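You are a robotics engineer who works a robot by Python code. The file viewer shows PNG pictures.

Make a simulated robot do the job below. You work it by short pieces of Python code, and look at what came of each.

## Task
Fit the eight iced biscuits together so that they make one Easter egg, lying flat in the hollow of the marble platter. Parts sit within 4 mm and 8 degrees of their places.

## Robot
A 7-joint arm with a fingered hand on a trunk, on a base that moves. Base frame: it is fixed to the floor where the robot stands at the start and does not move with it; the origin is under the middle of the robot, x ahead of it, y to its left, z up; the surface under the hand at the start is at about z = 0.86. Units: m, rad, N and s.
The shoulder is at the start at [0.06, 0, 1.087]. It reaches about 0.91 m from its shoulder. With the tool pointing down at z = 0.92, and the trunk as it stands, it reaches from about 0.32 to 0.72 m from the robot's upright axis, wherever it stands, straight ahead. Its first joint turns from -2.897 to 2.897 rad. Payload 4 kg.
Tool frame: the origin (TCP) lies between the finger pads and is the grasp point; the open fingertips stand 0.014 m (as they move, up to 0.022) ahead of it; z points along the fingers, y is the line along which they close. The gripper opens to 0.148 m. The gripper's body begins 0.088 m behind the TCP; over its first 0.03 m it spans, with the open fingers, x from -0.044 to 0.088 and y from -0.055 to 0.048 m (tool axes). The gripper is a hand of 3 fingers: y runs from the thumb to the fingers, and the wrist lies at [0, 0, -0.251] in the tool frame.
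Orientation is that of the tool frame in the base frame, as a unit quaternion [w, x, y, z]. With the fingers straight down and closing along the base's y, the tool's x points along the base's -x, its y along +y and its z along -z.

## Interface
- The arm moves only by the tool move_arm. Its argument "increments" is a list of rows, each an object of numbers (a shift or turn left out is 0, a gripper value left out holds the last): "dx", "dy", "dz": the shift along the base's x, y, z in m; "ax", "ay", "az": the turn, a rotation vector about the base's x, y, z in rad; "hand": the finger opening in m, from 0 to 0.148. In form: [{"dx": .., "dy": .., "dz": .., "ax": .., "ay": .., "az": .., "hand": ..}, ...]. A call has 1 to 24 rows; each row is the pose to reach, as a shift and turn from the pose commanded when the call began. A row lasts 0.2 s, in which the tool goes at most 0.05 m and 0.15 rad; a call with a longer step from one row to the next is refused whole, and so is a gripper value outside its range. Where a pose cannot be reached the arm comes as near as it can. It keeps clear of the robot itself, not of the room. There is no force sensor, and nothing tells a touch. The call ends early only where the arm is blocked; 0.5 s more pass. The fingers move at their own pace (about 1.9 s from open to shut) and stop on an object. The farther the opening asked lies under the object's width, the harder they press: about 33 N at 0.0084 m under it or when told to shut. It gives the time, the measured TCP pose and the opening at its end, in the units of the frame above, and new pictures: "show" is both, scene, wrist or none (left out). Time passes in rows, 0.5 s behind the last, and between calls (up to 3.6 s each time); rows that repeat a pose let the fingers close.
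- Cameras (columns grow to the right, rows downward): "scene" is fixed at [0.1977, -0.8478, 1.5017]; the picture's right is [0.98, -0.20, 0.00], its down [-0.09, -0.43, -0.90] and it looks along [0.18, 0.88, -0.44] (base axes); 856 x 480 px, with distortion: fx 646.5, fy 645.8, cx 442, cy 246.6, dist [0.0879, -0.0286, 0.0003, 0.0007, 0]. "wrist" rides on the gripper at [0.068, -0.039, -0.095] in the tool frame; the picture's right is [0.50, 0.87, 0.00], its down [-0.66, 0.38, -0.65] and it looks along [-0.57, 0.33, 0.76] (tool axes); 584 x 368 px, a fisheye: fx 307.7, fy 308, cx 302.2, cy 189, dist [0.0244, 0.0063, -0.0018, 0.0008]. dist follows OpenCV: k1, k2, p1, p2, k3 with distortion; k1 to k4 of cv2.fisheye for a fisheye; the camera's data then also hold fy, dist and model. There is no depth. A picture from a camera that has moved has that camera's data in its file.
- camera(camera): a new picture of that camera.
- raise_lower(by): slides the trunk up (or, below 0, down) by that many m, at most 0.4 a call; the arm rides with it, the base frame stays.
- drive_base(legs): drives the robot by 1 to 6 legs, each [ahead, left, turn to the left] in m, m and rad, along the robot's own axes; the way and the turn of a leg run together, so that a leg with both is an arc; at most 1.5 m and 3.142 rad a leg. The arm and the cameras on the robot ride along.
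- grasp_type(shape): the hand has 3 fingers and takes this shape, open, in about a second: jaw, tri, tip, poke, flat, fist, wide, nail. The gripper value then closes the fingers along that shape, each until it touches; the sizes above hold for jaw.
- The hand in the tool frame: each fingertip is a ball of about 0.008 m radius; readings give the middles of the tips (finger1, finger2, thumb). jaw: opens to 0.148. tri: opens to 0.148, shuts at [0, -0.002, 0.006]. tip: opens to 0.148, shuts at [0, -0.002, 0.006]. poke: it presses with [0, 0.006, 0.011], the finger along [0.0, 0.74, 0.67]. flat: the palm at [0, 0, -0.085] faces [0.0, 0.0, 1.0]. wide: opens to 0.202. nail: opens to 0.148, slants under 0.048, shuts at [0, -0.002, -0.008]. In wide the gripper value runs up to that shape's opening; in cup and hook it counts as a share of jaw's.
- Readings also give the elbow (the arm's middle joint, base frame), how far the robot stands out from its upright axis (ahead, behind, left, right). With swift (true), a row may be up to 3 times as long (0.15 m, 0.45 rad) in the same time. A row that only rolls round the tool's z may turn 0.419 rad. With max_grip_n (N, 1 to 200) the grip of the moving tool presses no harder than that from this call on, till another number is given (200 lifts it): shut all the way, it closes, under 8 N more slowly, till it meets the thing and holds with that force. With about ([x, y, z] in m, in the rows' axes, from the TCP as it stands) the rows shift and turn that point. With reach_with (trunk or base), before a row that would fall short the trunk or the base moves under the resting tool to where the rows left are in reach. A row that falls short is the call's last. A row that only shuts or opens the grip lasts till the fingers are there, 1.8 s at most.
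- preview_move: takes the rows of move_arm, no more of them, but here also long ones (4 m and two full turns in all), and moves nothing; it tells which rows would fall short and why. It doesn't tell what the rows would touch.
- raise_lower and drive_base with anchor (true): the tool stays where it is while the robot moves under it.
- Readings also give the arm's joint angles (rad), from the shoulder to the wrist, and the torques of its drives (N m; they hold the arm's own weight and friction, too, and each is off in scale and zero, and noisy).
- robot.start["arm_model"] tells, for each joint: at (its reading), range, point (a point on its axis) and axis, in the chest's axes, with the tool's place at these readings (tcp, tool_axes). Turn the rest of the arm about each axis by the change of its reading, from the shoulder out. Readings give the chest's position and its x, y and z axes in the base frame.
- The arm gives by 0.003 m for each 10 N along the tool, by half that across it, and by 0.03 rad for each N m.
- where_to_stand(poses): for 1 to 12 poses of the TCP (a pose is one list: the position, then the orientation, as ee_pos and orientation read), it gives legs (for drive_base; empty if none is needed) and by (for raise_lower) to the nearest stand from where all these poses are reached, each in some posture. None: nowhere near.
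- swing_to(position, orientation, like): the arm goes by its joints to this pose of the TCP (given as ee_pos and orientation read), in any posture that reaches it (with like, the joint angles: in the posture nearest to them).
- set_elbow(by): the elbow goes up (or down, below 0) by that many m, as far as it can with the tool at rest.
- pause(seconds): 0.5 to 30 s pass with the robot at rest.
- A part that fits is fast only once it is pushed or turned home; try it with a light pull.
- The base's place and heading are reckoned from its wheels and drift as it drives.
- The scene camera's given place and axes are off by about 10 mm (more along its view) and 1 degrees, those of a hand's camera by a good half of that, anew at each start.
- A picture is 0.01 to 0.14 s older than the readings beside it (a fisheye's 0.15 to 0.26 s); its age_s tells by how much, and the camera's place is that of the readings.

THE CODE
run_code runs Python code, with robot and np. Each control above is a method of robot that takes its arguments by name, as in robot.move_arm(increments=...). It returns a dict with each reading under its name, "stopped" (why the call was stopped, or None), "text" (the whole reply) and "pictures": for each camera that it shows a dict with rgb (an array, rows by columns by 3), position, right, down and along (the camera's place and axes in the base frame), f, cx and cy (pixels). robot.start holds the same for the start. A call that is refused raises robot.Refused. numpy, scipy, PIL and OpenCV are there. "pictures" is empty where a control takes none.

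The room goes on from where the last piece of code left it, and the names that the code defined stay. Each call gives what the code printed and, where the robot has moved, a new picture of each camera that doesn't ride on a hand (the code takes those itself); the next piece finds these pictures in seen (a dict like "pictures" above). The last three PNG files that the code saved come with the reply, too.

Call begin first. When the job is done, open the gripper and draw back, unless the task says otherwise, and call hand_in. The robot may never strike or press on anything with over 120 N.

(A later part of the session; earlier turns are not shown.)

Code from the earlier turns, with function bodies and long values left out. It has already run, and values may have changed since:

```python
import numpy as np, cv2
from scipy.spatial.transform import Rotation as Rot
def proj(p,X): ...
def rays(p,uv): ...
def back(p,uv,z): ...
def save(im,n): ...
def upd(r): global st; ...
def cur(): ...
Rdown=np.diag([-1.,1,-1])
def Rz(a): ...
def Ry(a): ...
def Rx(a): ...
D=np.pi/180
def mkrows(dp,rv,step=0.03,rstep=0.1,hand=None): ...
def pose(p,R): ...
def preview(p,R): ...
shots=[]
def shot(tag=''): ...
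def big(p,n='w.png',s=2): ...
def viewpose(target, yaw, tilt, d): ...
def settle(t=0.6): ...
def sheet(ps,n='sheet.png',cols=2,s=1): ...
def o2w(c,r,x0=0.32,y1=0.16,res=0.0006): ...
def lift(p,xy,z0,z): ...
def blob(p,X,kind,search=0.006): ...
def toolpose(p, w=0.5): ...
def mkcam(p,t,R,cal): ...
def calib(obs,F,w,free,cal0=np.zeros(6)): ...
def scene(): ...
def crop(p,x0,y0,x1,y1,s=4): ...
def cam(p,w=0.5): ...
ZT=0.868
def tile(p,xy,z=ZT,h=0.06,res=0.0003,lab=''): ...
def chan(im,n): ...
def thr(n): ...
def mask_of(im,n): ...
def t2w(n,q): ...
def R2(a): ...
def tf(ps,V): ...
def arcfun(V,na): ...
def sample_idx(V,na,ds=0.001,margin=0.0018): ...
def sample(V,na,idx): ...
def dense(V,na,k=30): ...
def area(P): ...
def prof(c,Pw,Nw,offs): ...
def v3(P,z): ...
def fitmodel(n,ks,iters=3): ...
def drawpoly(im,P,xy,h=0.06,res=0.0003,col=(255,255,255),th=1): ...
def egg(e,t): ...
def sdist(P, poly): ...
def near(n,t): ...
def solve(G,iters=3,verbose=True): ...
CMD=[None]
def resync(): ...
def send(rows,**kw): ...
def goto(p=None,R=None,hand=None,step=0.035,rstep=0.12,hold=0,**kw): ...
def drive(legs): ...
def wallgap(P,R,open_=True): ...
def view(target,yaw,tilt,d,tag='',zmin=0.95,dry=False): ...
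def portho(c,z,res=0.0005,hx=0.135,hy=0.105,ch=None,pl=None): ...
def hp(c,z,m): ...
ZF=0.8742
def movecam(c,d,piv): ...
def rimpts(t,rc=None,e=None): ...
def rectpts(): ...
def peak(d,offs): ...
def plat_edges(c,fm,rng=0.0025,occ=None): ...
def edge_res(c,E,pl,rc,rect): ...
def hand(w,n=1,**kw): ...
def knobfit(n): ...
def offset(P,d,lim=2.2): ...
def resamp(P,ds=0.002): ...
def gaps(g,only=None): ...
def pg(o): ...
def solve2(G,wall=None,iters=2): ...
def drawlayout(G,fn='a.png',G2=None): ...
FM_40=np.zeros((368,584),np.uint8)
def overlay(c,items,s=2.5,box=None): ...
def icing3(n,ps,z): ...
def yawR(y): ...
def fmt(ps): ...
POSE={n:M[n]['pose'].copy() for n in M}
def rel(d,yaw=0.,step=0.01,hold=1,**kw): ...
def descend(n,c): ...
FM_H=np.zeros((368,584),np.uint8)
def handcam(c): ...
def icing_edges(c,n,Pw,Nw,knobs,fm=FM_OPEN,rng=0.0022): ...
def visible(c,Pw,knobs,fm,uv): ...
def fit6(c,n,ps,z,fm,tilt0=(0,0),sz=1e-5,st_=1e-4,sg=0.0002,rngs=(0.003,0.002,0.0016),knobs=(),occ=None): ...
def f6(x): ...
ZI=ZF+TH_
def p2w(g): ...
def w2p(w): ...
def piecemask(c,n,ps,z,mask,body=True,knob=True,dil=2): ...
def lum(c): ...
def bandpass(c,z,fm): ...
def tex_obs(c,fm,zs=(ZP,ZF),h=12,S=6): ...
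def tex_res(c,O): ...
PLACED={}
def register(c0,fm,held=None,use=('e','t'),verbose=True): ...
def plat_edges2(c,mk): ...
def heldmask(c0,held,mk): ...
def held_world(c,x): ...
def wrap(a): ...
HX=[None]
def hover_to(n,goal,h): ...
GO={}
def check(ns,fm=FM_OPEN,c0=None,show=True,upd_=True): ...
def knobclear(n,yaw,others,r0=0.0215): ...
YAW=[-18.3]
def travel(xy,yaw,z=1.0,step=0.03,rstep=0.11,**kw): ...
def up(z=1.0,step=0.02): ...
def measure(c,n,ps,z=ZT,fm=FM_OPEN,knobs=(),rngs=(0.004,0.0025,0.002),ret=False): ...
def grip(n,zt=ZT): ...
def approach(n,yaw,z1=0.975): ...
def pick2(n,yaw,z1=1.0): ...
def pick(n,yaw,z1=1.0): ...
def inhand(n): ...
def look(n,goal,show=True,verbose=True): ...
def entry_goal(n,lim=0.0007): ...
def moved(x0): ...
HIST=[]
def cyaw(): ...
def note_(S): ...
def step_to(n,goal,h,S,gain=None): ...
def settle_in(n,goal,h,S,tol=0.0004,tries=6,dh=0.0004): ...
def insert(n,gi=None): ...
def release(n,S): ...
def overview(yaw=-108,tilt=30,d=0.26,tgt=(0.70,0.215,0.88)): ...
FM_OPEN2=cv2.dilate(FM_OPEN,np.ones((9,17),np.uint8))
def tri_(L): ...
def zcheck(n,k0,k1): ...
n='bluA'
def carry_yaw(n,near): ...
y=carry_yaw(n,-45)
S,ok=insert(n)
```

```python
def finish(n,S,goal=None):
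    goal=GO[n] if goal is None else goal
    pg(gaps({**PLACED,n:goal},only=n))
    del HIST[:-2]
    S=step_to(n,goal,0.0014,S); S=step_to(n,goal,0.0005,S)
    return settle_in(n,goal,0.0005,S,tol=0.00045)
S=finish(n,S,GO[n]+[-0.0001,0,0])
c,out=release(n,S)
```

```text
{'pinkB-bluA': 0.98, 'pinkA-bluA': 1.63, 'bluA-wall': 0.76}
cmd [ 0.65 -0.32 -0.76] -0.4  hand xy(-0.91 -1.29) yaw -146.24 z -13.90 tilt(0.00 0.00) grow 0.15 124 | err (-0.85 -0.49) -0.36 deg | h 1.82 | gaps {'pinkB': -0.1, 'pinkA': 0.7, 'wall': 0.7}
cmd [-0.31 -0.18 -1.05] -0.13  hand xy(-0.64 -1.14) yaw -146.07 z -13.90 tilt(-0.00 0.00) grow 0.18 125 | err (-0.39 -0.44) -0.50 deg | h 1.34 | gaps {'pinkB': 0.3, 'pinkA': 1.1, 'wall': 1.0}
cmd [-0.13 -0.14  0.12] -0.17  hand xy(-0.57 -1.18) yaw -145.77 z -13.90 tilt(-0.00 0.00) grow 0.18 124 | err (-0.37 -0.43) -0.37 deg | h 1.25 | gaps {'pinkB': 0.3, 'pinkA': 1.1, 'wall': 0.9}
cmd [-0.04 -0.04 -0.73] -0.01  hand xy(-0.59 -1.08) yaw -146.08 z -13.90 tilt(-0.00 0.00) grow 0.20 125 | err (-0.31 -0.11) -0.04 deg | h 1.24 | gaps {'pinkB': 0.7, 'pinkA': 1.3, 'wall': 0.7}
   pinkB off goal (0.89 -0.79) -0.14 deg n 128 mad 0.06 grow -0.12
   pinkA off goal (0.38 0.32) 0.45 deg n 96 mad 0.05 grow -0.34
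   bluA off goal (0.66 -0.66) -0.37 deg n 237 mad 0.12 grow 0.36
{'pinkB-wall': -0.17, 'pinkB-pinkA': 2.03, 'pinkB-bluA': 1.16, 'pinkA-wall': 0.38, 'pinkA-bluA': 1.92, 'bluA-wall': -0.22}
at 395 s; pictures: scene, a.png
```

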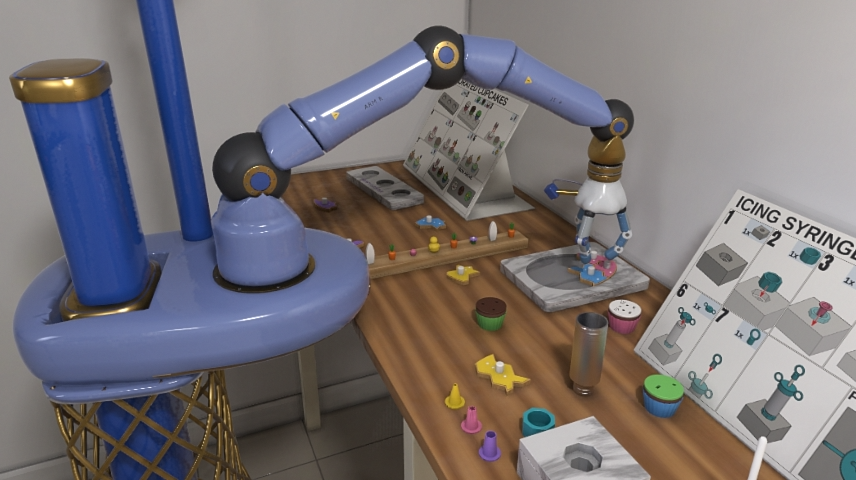

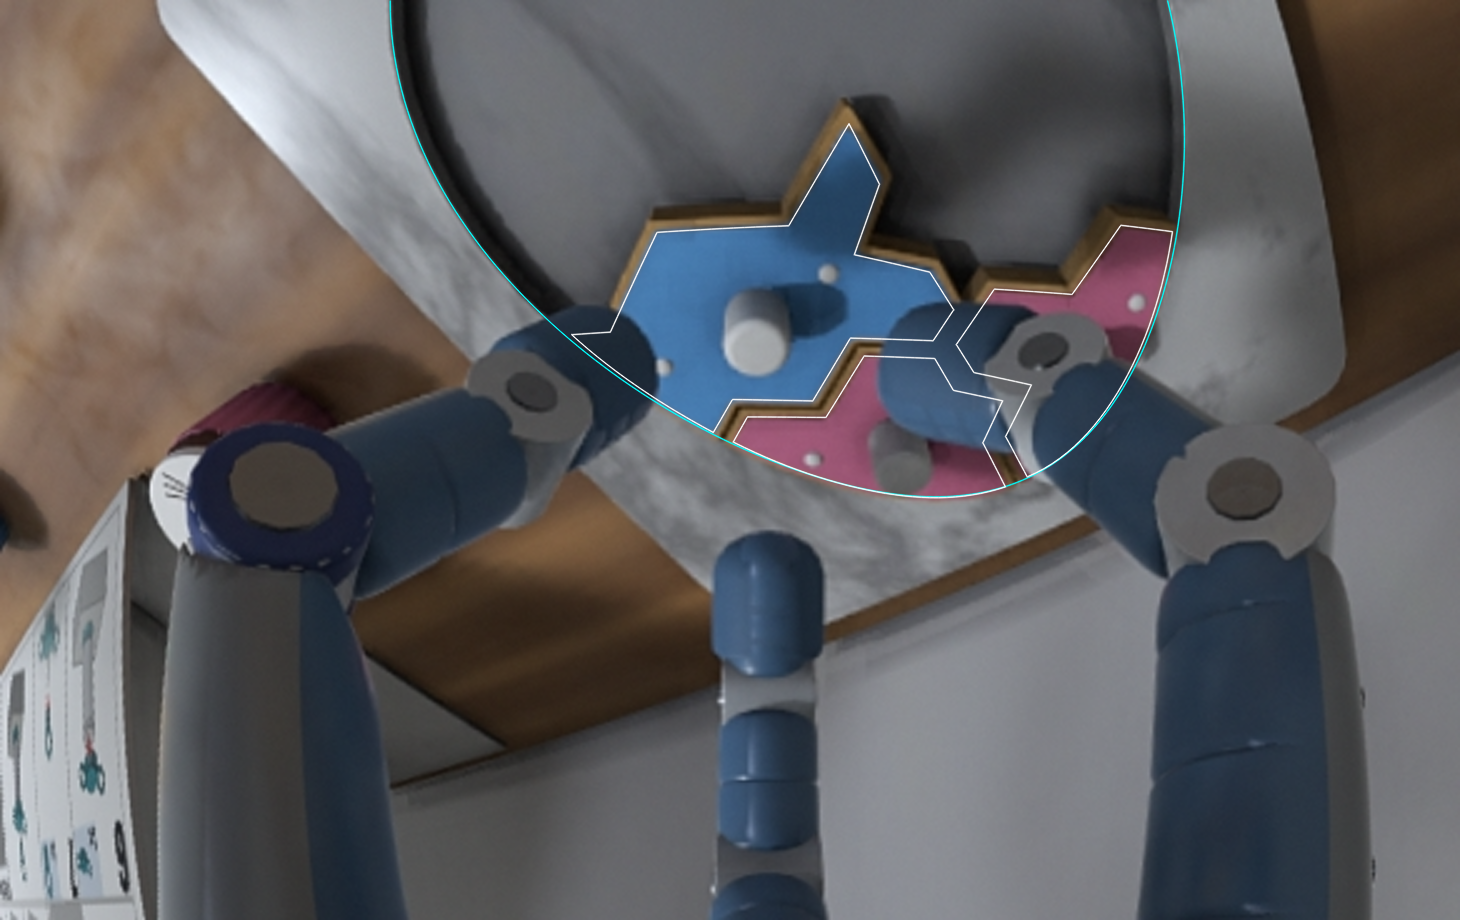

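```python
k_ob=len(shots)-1; YAW[0]=-50
c=overview(); k_top=len(shots)-1
def heights(ks,fms,ns):
    cs=[register(cam(shots[k]),fm,verbose=False) for k,fm in zip(ks,fms)]
    for m in ns:
        kn=[np.r_[p2w(g)[:2],ZI] for mm,g in PLACED.items() if mm!=m]
        R_=[]
        for c,fm in zip(cs,fms):
            x,inf=fit6(c,m,p2w(PLACED[m]),ZI,fm,knobs=kn,rngs=(0.002,0.0016))
            if inf and inf['n']>60: R_.append((c,x))
        if len(R_)>1:
            X=tri_([(c,proj(c,[[x[0],x[1],ZI]])[0]) for c,x in R_]); print(m,'z-ZI %.2f'%((X[2]-ZI)*1e3),'off',((w2p(np.r_[X[:2],0])-GO[m])[:2]*1e3).round(2))
heights([k_ob,k_top],[FM_40,FM_OPEN2],list(PLACED))
```

```text
pinkB off goal (0.31 -0.43) 0.17 deg n 229 mad 0.07 grow -0.04
   pinkA off goal (0.04 -0.24) 0.09 deg n 239 mad 0.11 grow -0.17
   bluA off goal (0.23 -0.56) -0.17 deg n 326 mad 0.08 grow 0.14
{'pinkB-wall': 0.52, 'pinkB-pinkA': 1.4, 'pinkB-bluA': 1.02, 'pinkA-wall': 1.0, 'pinkA-bluA': 1.61, 'bluA-wall': 0.08}
pinkB z-ZI 0.82 off [ 0.21 -0.34]
pinkA z-ZI 0.66 off [ 0.05 -0.19]
bluA z-ZI 1.08 off [ 0.16 -0.29]
at 403 s; pictures: scene, a.png, b.png
```

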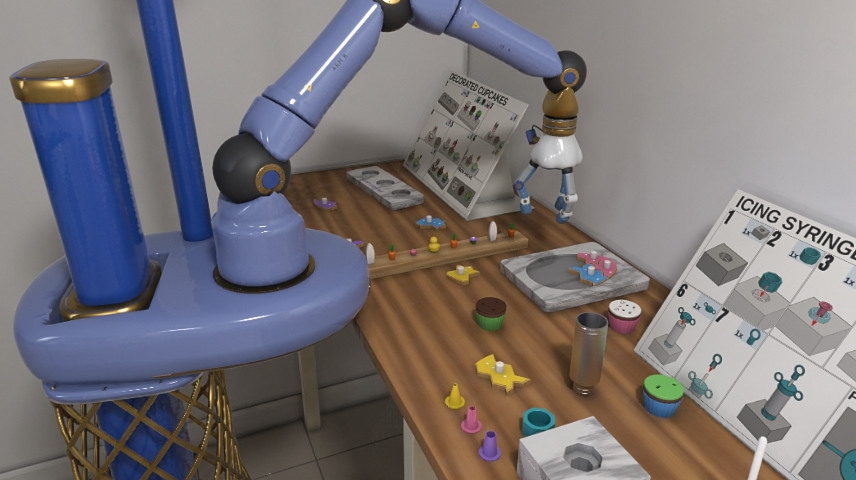

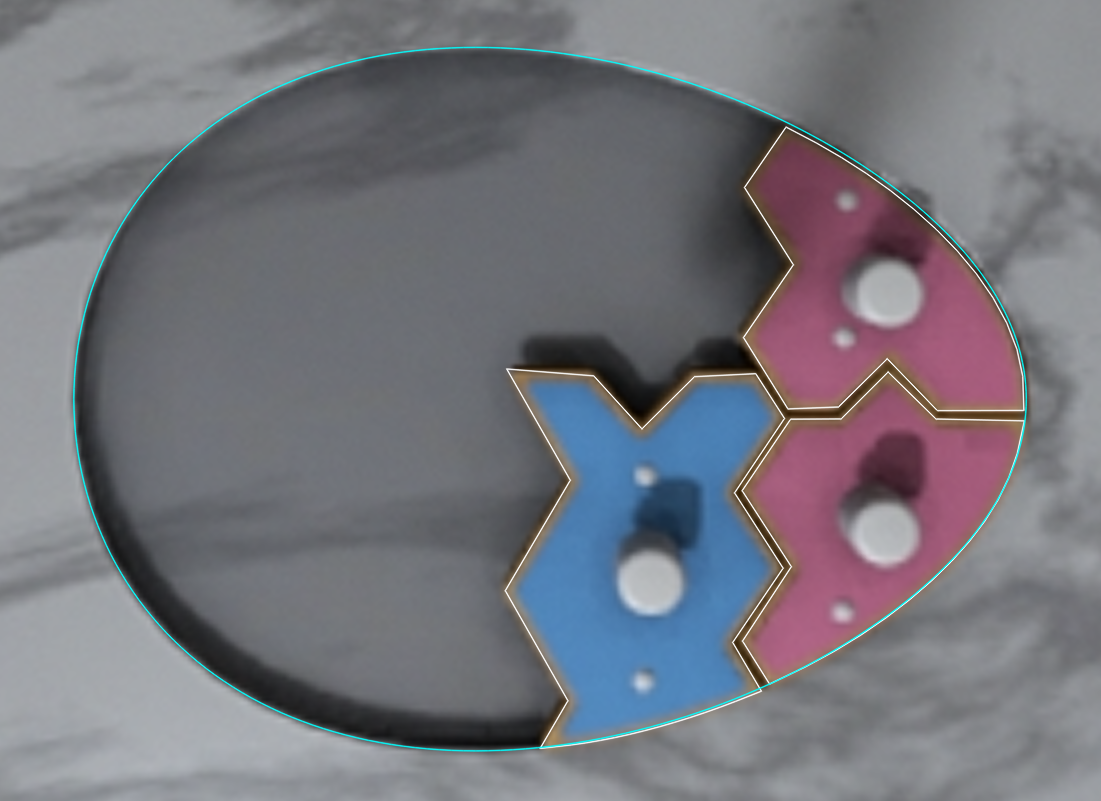

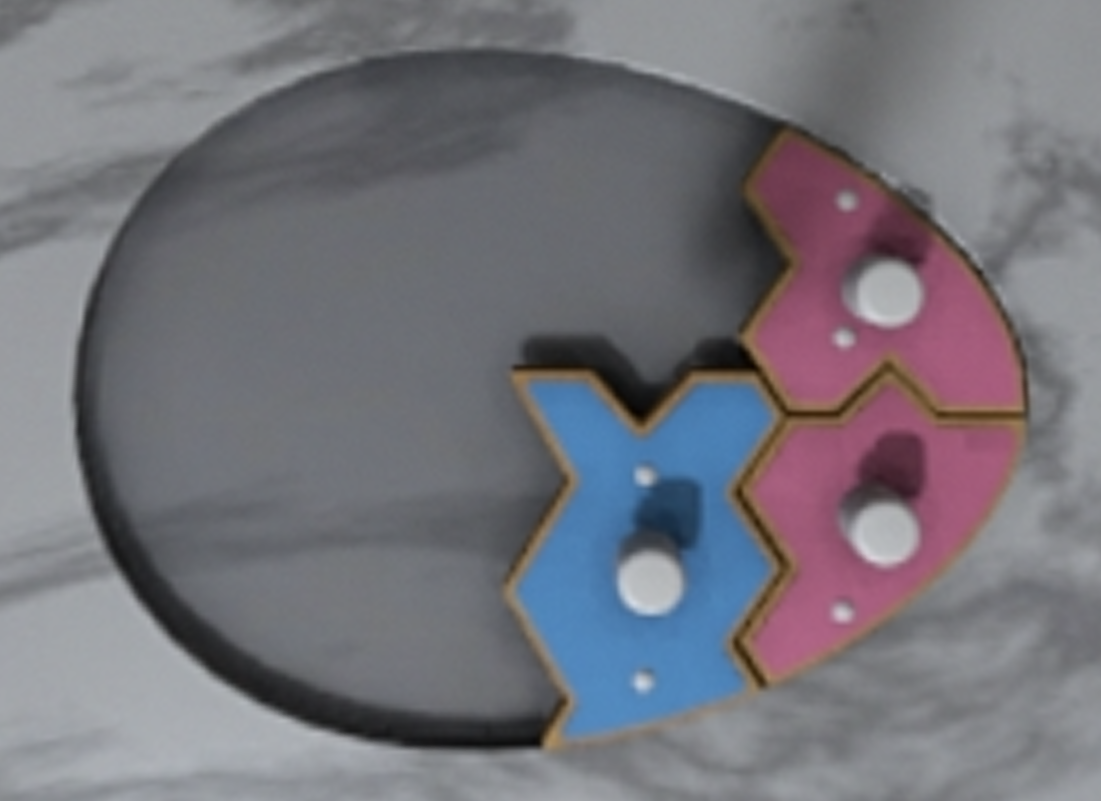

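```python
TH_=0.0085; ZI=ZF+TH_
check(list(PLACED),FM_OPEN2,c0=cam(shots[k_top]),show=False); pg(gaps(PLACED))
def insert(n,gi=None):
    HIST.clear()
    gi=entry_goal(n) if gi is None else gi
    S=look(n,gi,verbose=False)
    if S[2]-ZI>0.0145: S=step_to(n,gi,0.0135,S); HIST.clear()
    S=step_to(n,gi,0.0118,S); S=step_to(n,gi,0.0103,S)
    S=settle_in(n,gi,0.0101,S,tol=0.0006,tries=4)
    x0=HX[0].copy()
    for h in [0.007,0.0045,0.0022]:
        S=step_to(n,gi,h,S); m=moved(x0)
        if m[0]>0.6 or m[1]>1.3: print('SHIFT IN HAND',m); return S,False
    return S,True
travel((0.56,0.30),-30,1.02)
travel((0.47,0.48),50,1.02)
n='bluB'; pick(n,53,1.01)
```

```text
pinkB off goal (0.21 -0.13) 0.22 deg n 219 mad 0.07 grow -0.06
   pinkA off goal (-0.07 -0.30) -0.00 deg n 256 mad 0.13 grow -0.18
   bluA off goal (0.17 -0.34) -0.13 deg n 316 mad 0.08 grow 0.08
{'pinkB-wall': 0.81, 'pinkB-pinkA': 1.1, 'pinkB-bluA': 0.97, 'pinkA-wall': 1.15, 'pinkA-bluA': 1.4, 'bluA-wall': 0.31}
bluB (0.4605 0.5352 0.2°) 200 0.04 tool [0.4585 0.5362 0.9137] cmd [0.46   0.5339 0.912 ] tilt [-0.02 -0.16]
low (0.4604 0.5355 0.4°) 153 0.07 off mm [-2.4  1.7] tool [0.4628 0.5338 0.8967] cmd [0.462  0.533  0.8953]
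down (0.4594 0.5352 0.8°) 131 0.08 off mm [ 0.9 -1.2] tool [0.4585 0.5364 0.8838] cmd [0.4596 0.5346 0.8816] tilt [ 1.1 -1. ]
again [ 0.6 -1.6] 0.8834
z [0.8834 0.8817 0.8839 0.8807 0.8806 0.8806] 0.0172 [[0.0089, 0.0057, 0.0027], [-0.0085, 0.0057, 0.0026], [0.0006, -0.0118, 0.004]]
gripped xy(-0.84 -0.67) yaw -50.62 z -13.44 tilt(-0.00 -0.00) grow 0.09 125 0.04
lifted  xy(-0.92 -0.92) yaw -50.81 z -13.44 tilt(-0.00 -0.00) grow -0.02 128 0.04
  free  xy(-0.97 -0.99) yaw -51.01 z -13.50 tilt(-0.53 0.18) grow -0.05
at 424 s; pictures: scene, a.png, b.png
```

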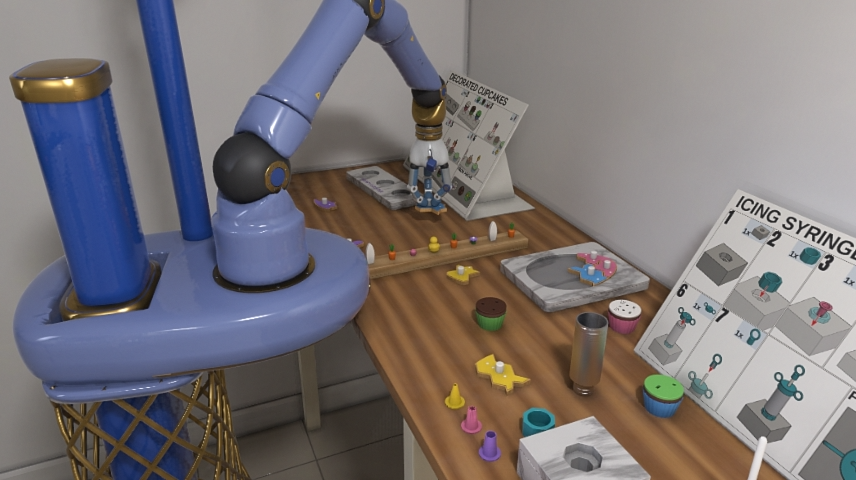

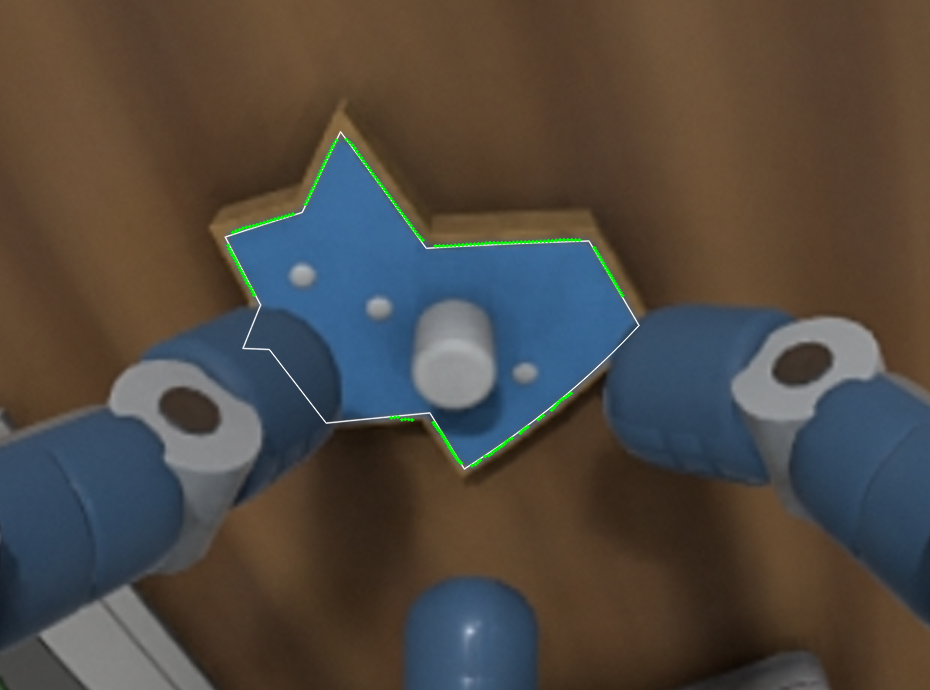

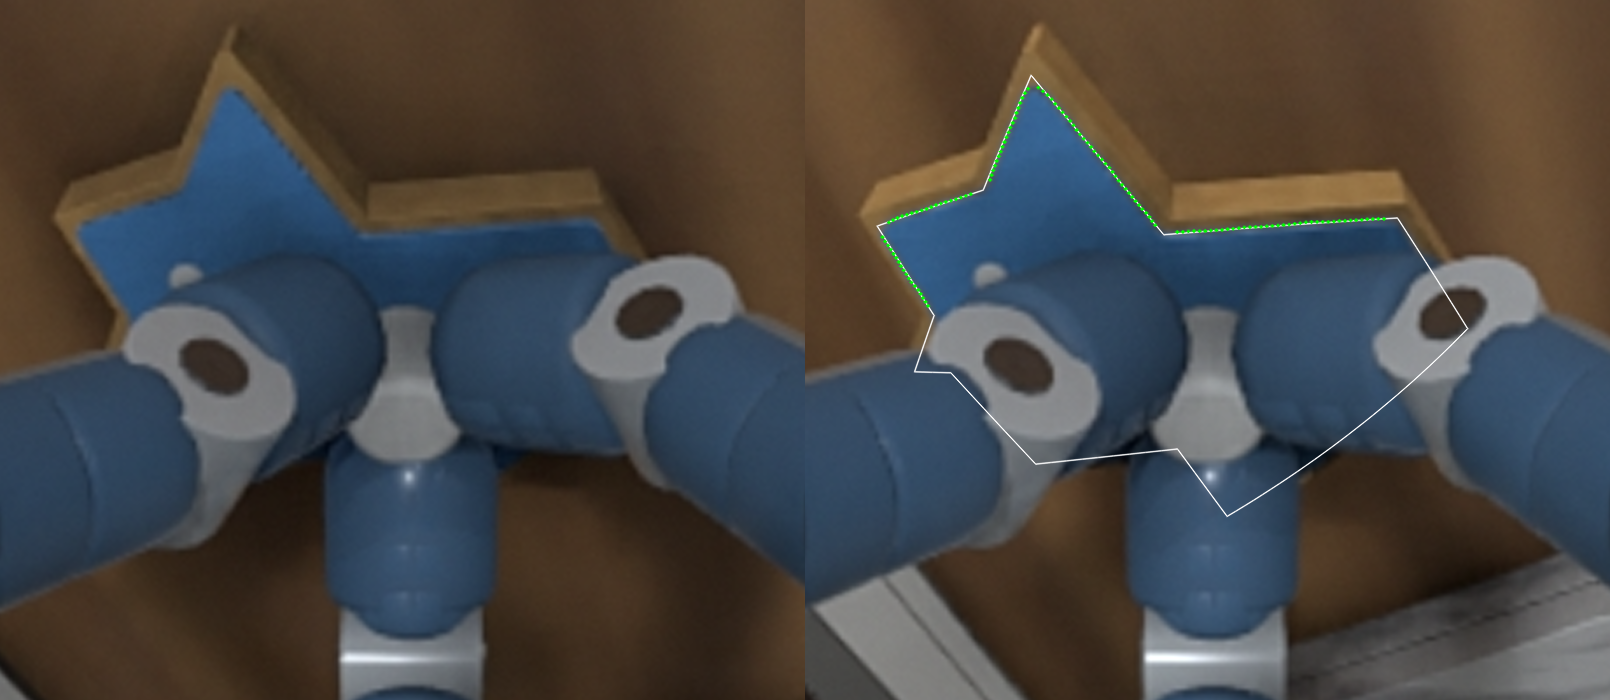

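```python
def zc(m):
    k=[i for i,p in enumerate(shots) if p['tag']==m+' hover'][-1]; k1=[i for i,p in enumerate(shots) if p['tag']=='lift' and i>k][0]; zcheck(m,k,k1)
zc(n)
up(1.0)
y=carry_yaw(n,10); print(y,knobclear(n,y,PLACED))
travel((0.52,0.40),40,1.0,step=0.025)
travel((0.67,0.27),y,0.99,step=0.025,rstep=0.09); settle(0.5); inhand(n)
hover_to(n,GO[n],0.02); S=look(n,GO[n])
```

```text
137 bluB hover 0.0399 read z -45.40/-46.06 xy(0.40 -2.14) yaw -52.78 z -45.39 tilt(0.04 -0.04) grow 0.18 218 sd z 0.69
138 bluB low 0.0399 read z -28.40/-28.97 xy(-0.34 2.81) yaw -52.57 z -28.19 tilt(-0.02 -0.07) grow 0.28 158 sd z 0.88
139 bluB down 0.0402 read z -15.70/-15.99 xy(0.29 -1.18) yaw -52.28 z -16.80 tilt(-0.03 -0.08) grow 0.53 132 sd z 0.93
140 bluB down 0.0404 read z -15.70/-15.20 xy(-0.10 -1.14) yaw -52.32 z -16.57 tilt(-0.02 -0.06) grow 0.41 133 sd z 0.96
141 close 0.0294 read z -13.50/-13.82 xy(-1.68 -2.19) yaw -52.32 z -13.64 tilt(-0.00 -0.00) grow 0.02 83 sd z 1.80
142 close 0.0205 read z -15.30/-16.57 xy(-1.36 -1.52) yaw -51.60 z -15.18 tilt(-0.03 -0.02) grow 0.04 127 sd z 1.18
143 close 0.0172 read z -13.20/-12.17 xy(-1.11 -0.69) yaw -51.03 z -13.19 tilt(-0.03 -0.02) grow 0.06 124 sd z 1.77
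144 close 0.0172 read z -13.10/-12.05 xy(-1.13 -0.75) yaw -50.56 z -13.04 tilt(-0.03 -0.02) grow 0.05 126 sd z 1.75
145 closed 0.0172 read z -13.10/-12.05 xy(-1.15 -0.75) yaw -50.58 z -13.01 tilt(-0.03 -0.02) grow 0.04 126 sd z 1.75
7.335154050894447 0.014722250359131207
xy(-0.91 -1.18) yaw -50.05 z -13.44 tilt(0.00 0.00) grow -0.13 129 | free xy(-0.86 -1.10) yaw -49.87 z -13.53 tilt(0.23 0.35) grow -0.07
hover [0.7023 0.2718 0.9161] 6.6 wall 0.066 every row is in reach

  reg ('e', 't') 102 194 d [ 0.47  0.14 -1.    1.08  0.98 -0.07] sd [0.06 0.06 0.06] edge mad 0.12
  hand xy(-0.89 -1.20) yaw -50.05 z -13.44 tilt(0.00 0.00) grow -0.16 129 | err (-0.67 -2.08) 0.11 deg | h 19.90 | gaps {'pinkA': -1.1, 'bluA': 2.4, 'wall': -1.2}
at 432 s; pictures: scene, a.png
```

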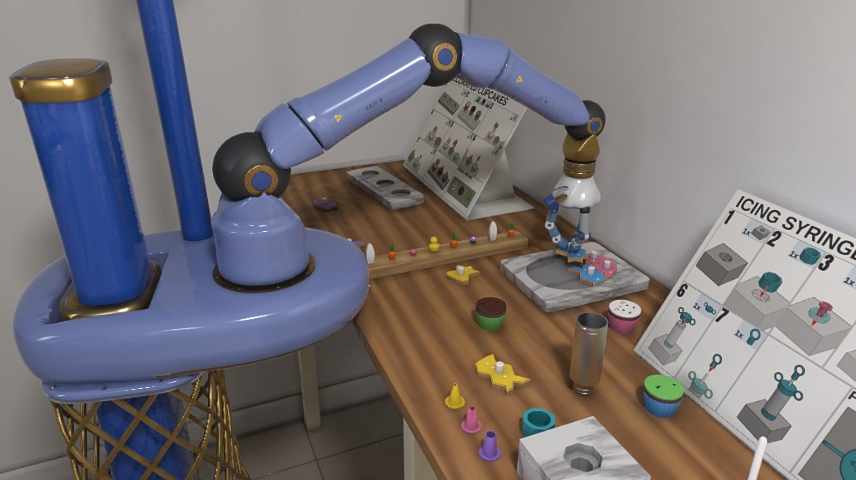

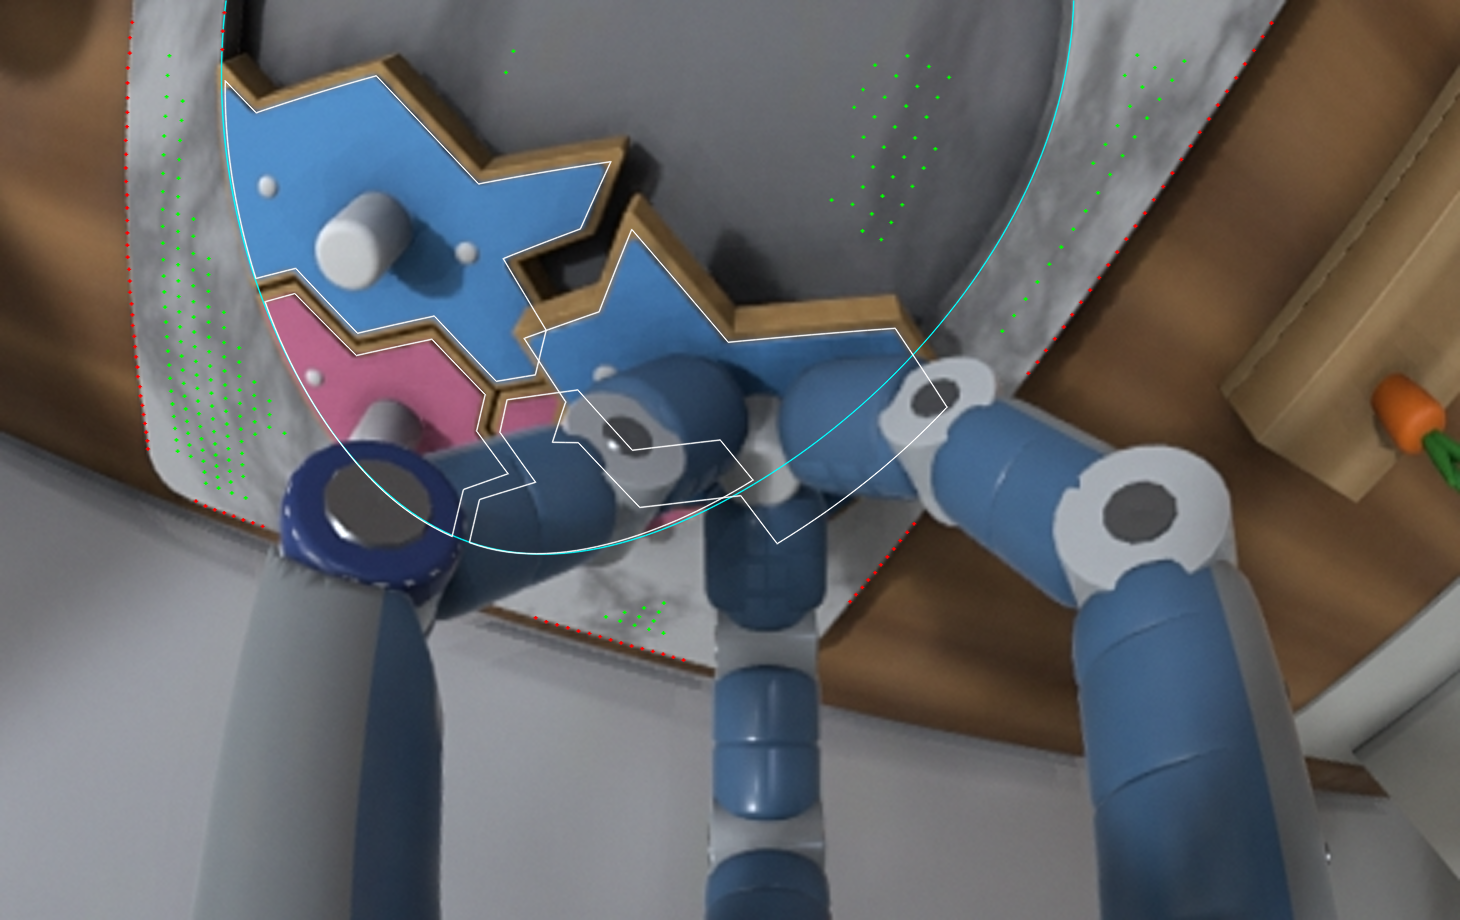

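```python
def touchdown(n,g):
    pg(gaps({**PLACED,n:g},only=n)); hover_to(n,g,0.014); HIST.clear()
    S=look(n,g,verbose=False); S=step_to(n,g,0.005,S); HIST.clear(); S=step_to(n,g,0.003,S)
    hs=[]
    note_(S); b=np.mean([x[0][2] for x in HIST])
    for hc in [0.0015,0.0003,-0.0008,-0.0018]:
        rel([0,0,ZI+hc-b-CMD[0][0][2]],step=0.003); print('aim h %.1f'%(hc*1e3),end=''); S=look(n,g,verbose=False); hs.append(S[2]-ZI)
    return S,hs
gt=np.array([-0.048,0.005,GO[n][2]])
rel([0,0,0.02])
S,hs=touchdown(n,gt)
```

```text
{'bluB-wall': 14.29}
hover [0.6454 0.2234 0.9101] 6.6 wall 0.132 every row is in reach

  hand xy(-0.83 -1.15) yaw -49.76 z -13.44 tilt(0.00 0.00) grow -0.13 129 | err (0.07 -2.46) -0.20 deg | h 14.91 | gaps {'wall': 15.9}
cmd [ 0.07 -2.46 -9.91] -0.2  hand xy(-0.80 -1.12) yaw -49.75 z -13.44 tilt(0.00 0.00) grow -0.12 129 | err (0.21 0.67) -0.20 deg | h 4.13 | gaps {'wall': 13.7}
cmd [ 0.21  0.67 -1.13] -0.2  hand xy(-0.79 -1.12) yaw -49.76 z -13.44 tilt(0.00 0.00) grow -0.12 129 | err (0.06 0.57) -0.19 deg | h 3.85 | gaps {'wall': 13.9}
aim h 1.5  hand xy(-0.75 -1.10) yaw -49.69 z -13.44 tilt(0.00 0.00) grow -0.10 129 | err (-1.16 0.64) -0.26 deg | h 1.53 | gaps {'wall': 14.8}
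aim h 0.3  hand xy(-0.50 -0.95) yaw -48.88 z -13.44 tilt(-0.00 -0.00) grow 0.02 129 | err (-0.80 0.41) -1.08 deg | h 0.60 | gaps {'wall': 14.9}
aim h -0.8  hand xy(-0.42 -0.70) yaw -48.87 z -13.44 tilt(-0.00 -0.00) grow 0.04 129 | err (-0.93 0.34) -1.07 deg | h 0.44 | gaps {'wall': 15.0}
aim h -1.8  hand xy(-0.33 -0.59) yaw -48.94 z -13.44 tilt(-0.00 -0.00) grow 0.05 126 | err (-1.06 0.32) -1.01 deg | h 0.31 | gaps {'wall': 15.1}
at 443 s; pictures: scene, a.png
```

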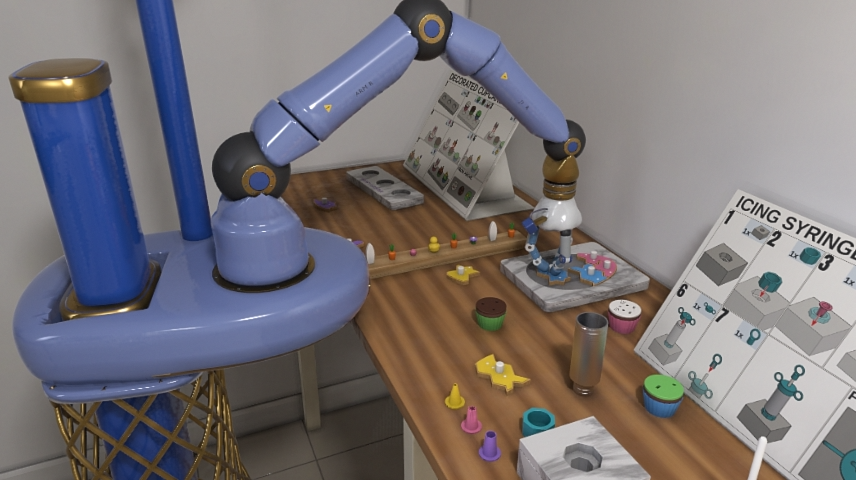

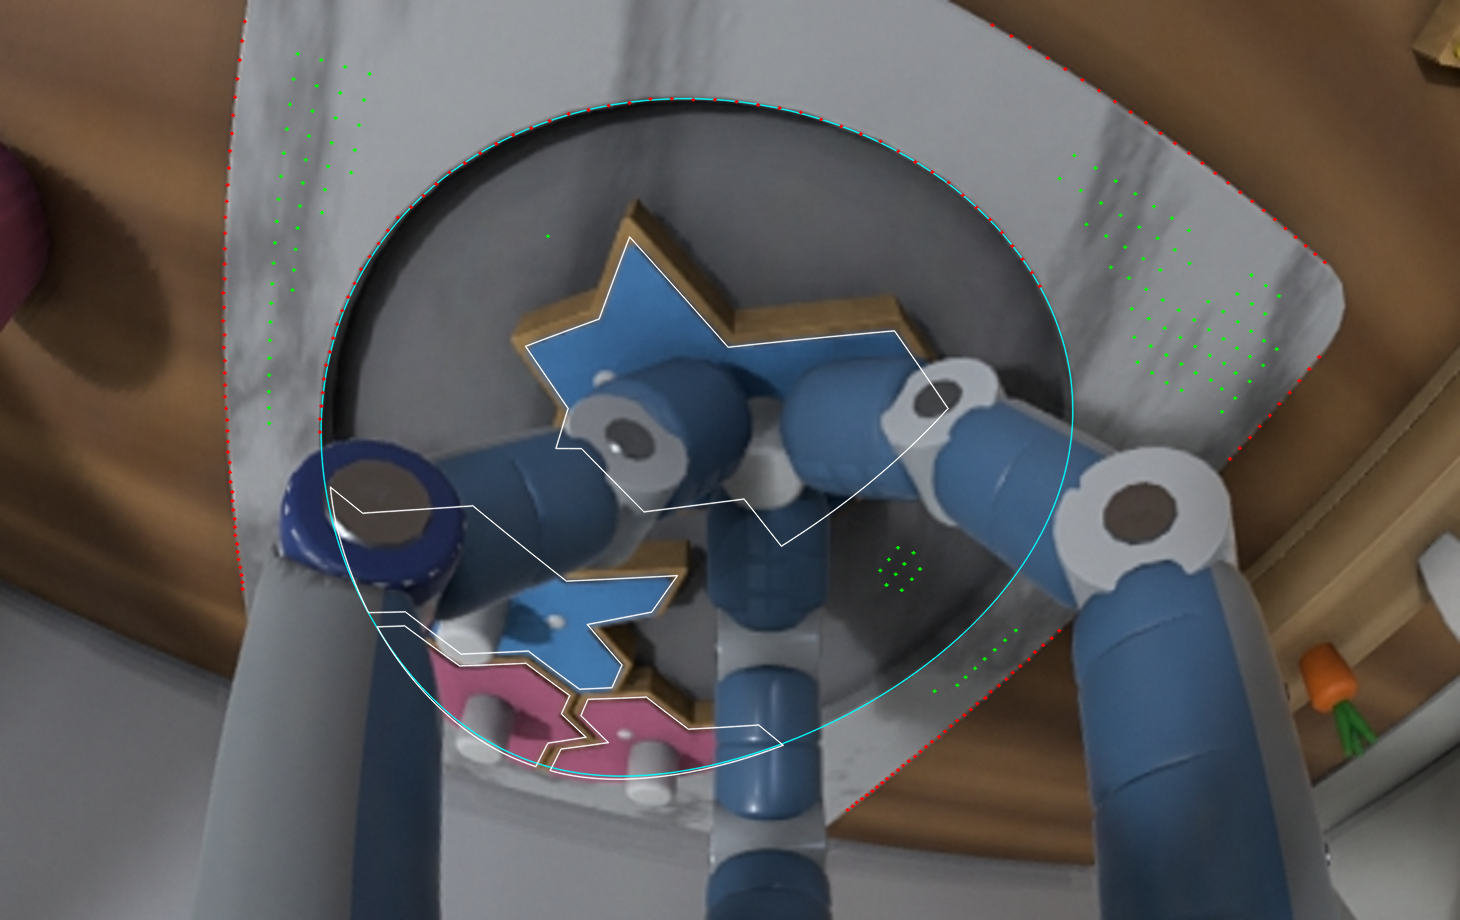

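```python
HX[0][3]-=0.00055
rel([0,0,0.012],step=0.004); S=look(n,gt,verbose=False); rel([0,0,0.03],step=0.01)
hover_to(n,GO[n],0.016)
S,ok=insert(n); print(ok)
```

```text
hand xy(-0.16 -0.61) yaw -49.29 z -13.99 tilt(-0.00 -0.00) grow 0.07 129 | err (0.54 -0.18) -0.68 deg | h 8.96 | gaps {'wall': 14.2}
hover [0.7016 0.2711 0.9127] 5.8 wall 0.067 every row is in reach

entry goal shift [-0.25 -0.27 -0.07]
{'pinkA-bluB': 1.14, 'bluA-bluB': 1.15, 'bluB-wall': 1.19}
  hand xy(-0.11 -0.62) yaw -49.09 z -13.99 tilt(-0.00 -0.00) grow 0.10 129 | err (0.32 -2.71) -0.44 deg | h 14.43 | gaps {'pinkA': -0.7, 'bluA': 3.3, 'wall': -1.4}
cmd [ 0.32 -2.71 -2.63] -0.44  hand xy(-0.17 -0.63) yaw -49.09 z -13.99 tilt(-0.00 -0.00) grow 0.05 129 | err (-0.67 0.76) 0.05 deg | h 13.05 | gaps {'pinkA': 0.5, 'bluA': 0.3, 'wall': 2.0}
cmd [-0.38  0.43 -2.21] 0.03  hand xy(-0.15 -0.84) yaw -49.80 z -13.99 tilt(0.00 0.00) grow -0.02 128 | err (0.17 0.66) 0.76 deg | h 10.66 | gaps {'pinkA': 0.9, 'bluA': 0.2, 'wall': 1.6}
cmd [0.08 0.28 0.04] 0.33  hand xy(-0.14 -0.84) yaw -49.77 z -13.99 tilt(0.00 0.00) grow -0.01 128 | err (-0.29 -0.06) 0.26 deg | h 10.78 | gaps {'pinkA': 1.0, 'bluA': 1.3, 'wall': 1.1}
cmd [-0.11 -0.02 -3.6 ] 0.09  hand xy(-0.08 -0.83) yaw -49.57 z -13.99 tilt(-0.00 -0.00) grow 0.06 128 | err (-0.01 -0.29) 0.05 deg | h 6.15 | gaps {'pinkA': 0.9, 'bluA': 1.4, 'wall': 0.9}
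cmd [-0.   -0.1  -2.22] 0.02  hand xy(-0.20 -1.07) yaw -49.16 z -13.99 tilt(-0.00 -0.00) grow 0.06 128 | err (-0.06 -0.15) -0.37 deg | h 4.83 | gaps {'pinkA': 0.8, 'bluA': 1.1, 'wall': 1.1}
cmd [-0.05 -0.   -2.46] -0.08  hand xy(-0.37 -1.00) yaw -48.96 z -13.99 tilt(-0.00 -0.00) grow 0.07 128 | err (0.00 0.18) -0.56 deg | h 2.66 | gaps {'pinkA': 1.0, 'bluA': 0.7, 'wall': 1.4}
True
at 457 s; pictures: scene, a.png
```

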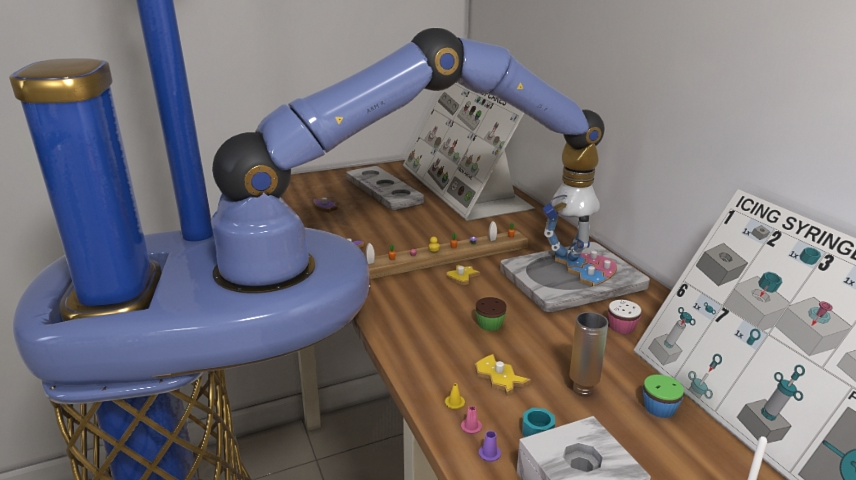

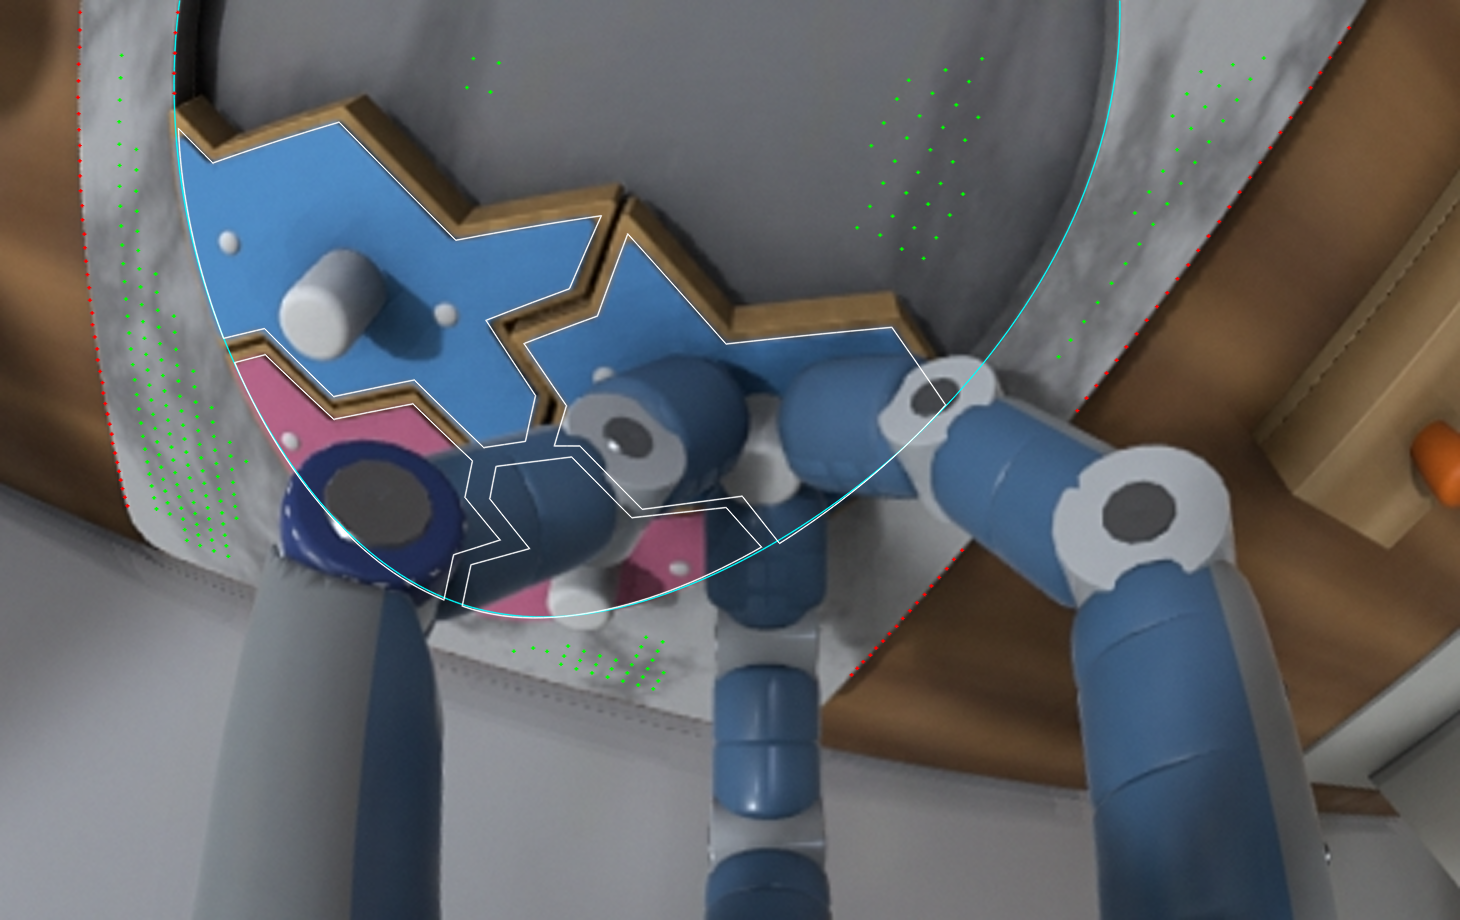

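```python
S=finish(n,S,GO[n]+[0.0001,-0.0001,0])
c,out=release(n,S); YAW[0]=6
```

```text
{'pinkA-bluB': 0.72, 'bluA-bluB': 1.31, 'bluB-wall': 1.0}
cmd [ 0.31  0.23 -0.88] -0.24  hand xy(-0.29 -0.98) yaw -48.97 z -13.99 tilt(-0.00 -0.00) grow 0.12 127 | err (0.04 0.24) 0.02 deg | h 2.11 | gaps {'pinkA': 0.9, 'bluA': 1.1, 'wall': 1.2}
cmd [ 0.01  0.09 -1.16] 0.01  hand xy(-0.18 -0.94) yaw -48.90 z -13.99 tilt(-0.00 -0.00) grow 0.21 130 | err (-0.20 0.12) -0.06 deg | h 0.75 | gaps {'pinkA': 0.6, 'bluA': 1.1, 'wall': 1.1}
   pinkB off goal (0.33 -0.47) 0.05 deg n 120 mad 0.05 grow -0.09
   pinkA off goal (-0.29 -0.04) -0.17 deg n 70 mad 0.09 grow -0.38
   bluA off goal (0.29 -0.42) -0.18 deg n 315 mad 0.08 grow 0.25
   bluB off goal (0.58 -0.43) 0.17 deg n 220 mad 0.08 grow 0.28
{'pinkB-wall': 0.49, 'pinkB-pinkA': 1.2, 'pinkB-bluA': 1.07, 'pinkA-wall': 0.95, 'pinkA-bluA': 1.27, 'pinkA-bluB': 0.41, 'bluA-wall': 0.18, 'bluA-bluB': 0.99, 'bluB-wall': 1.07}
at 464 s; pictures: scene, a.png
```

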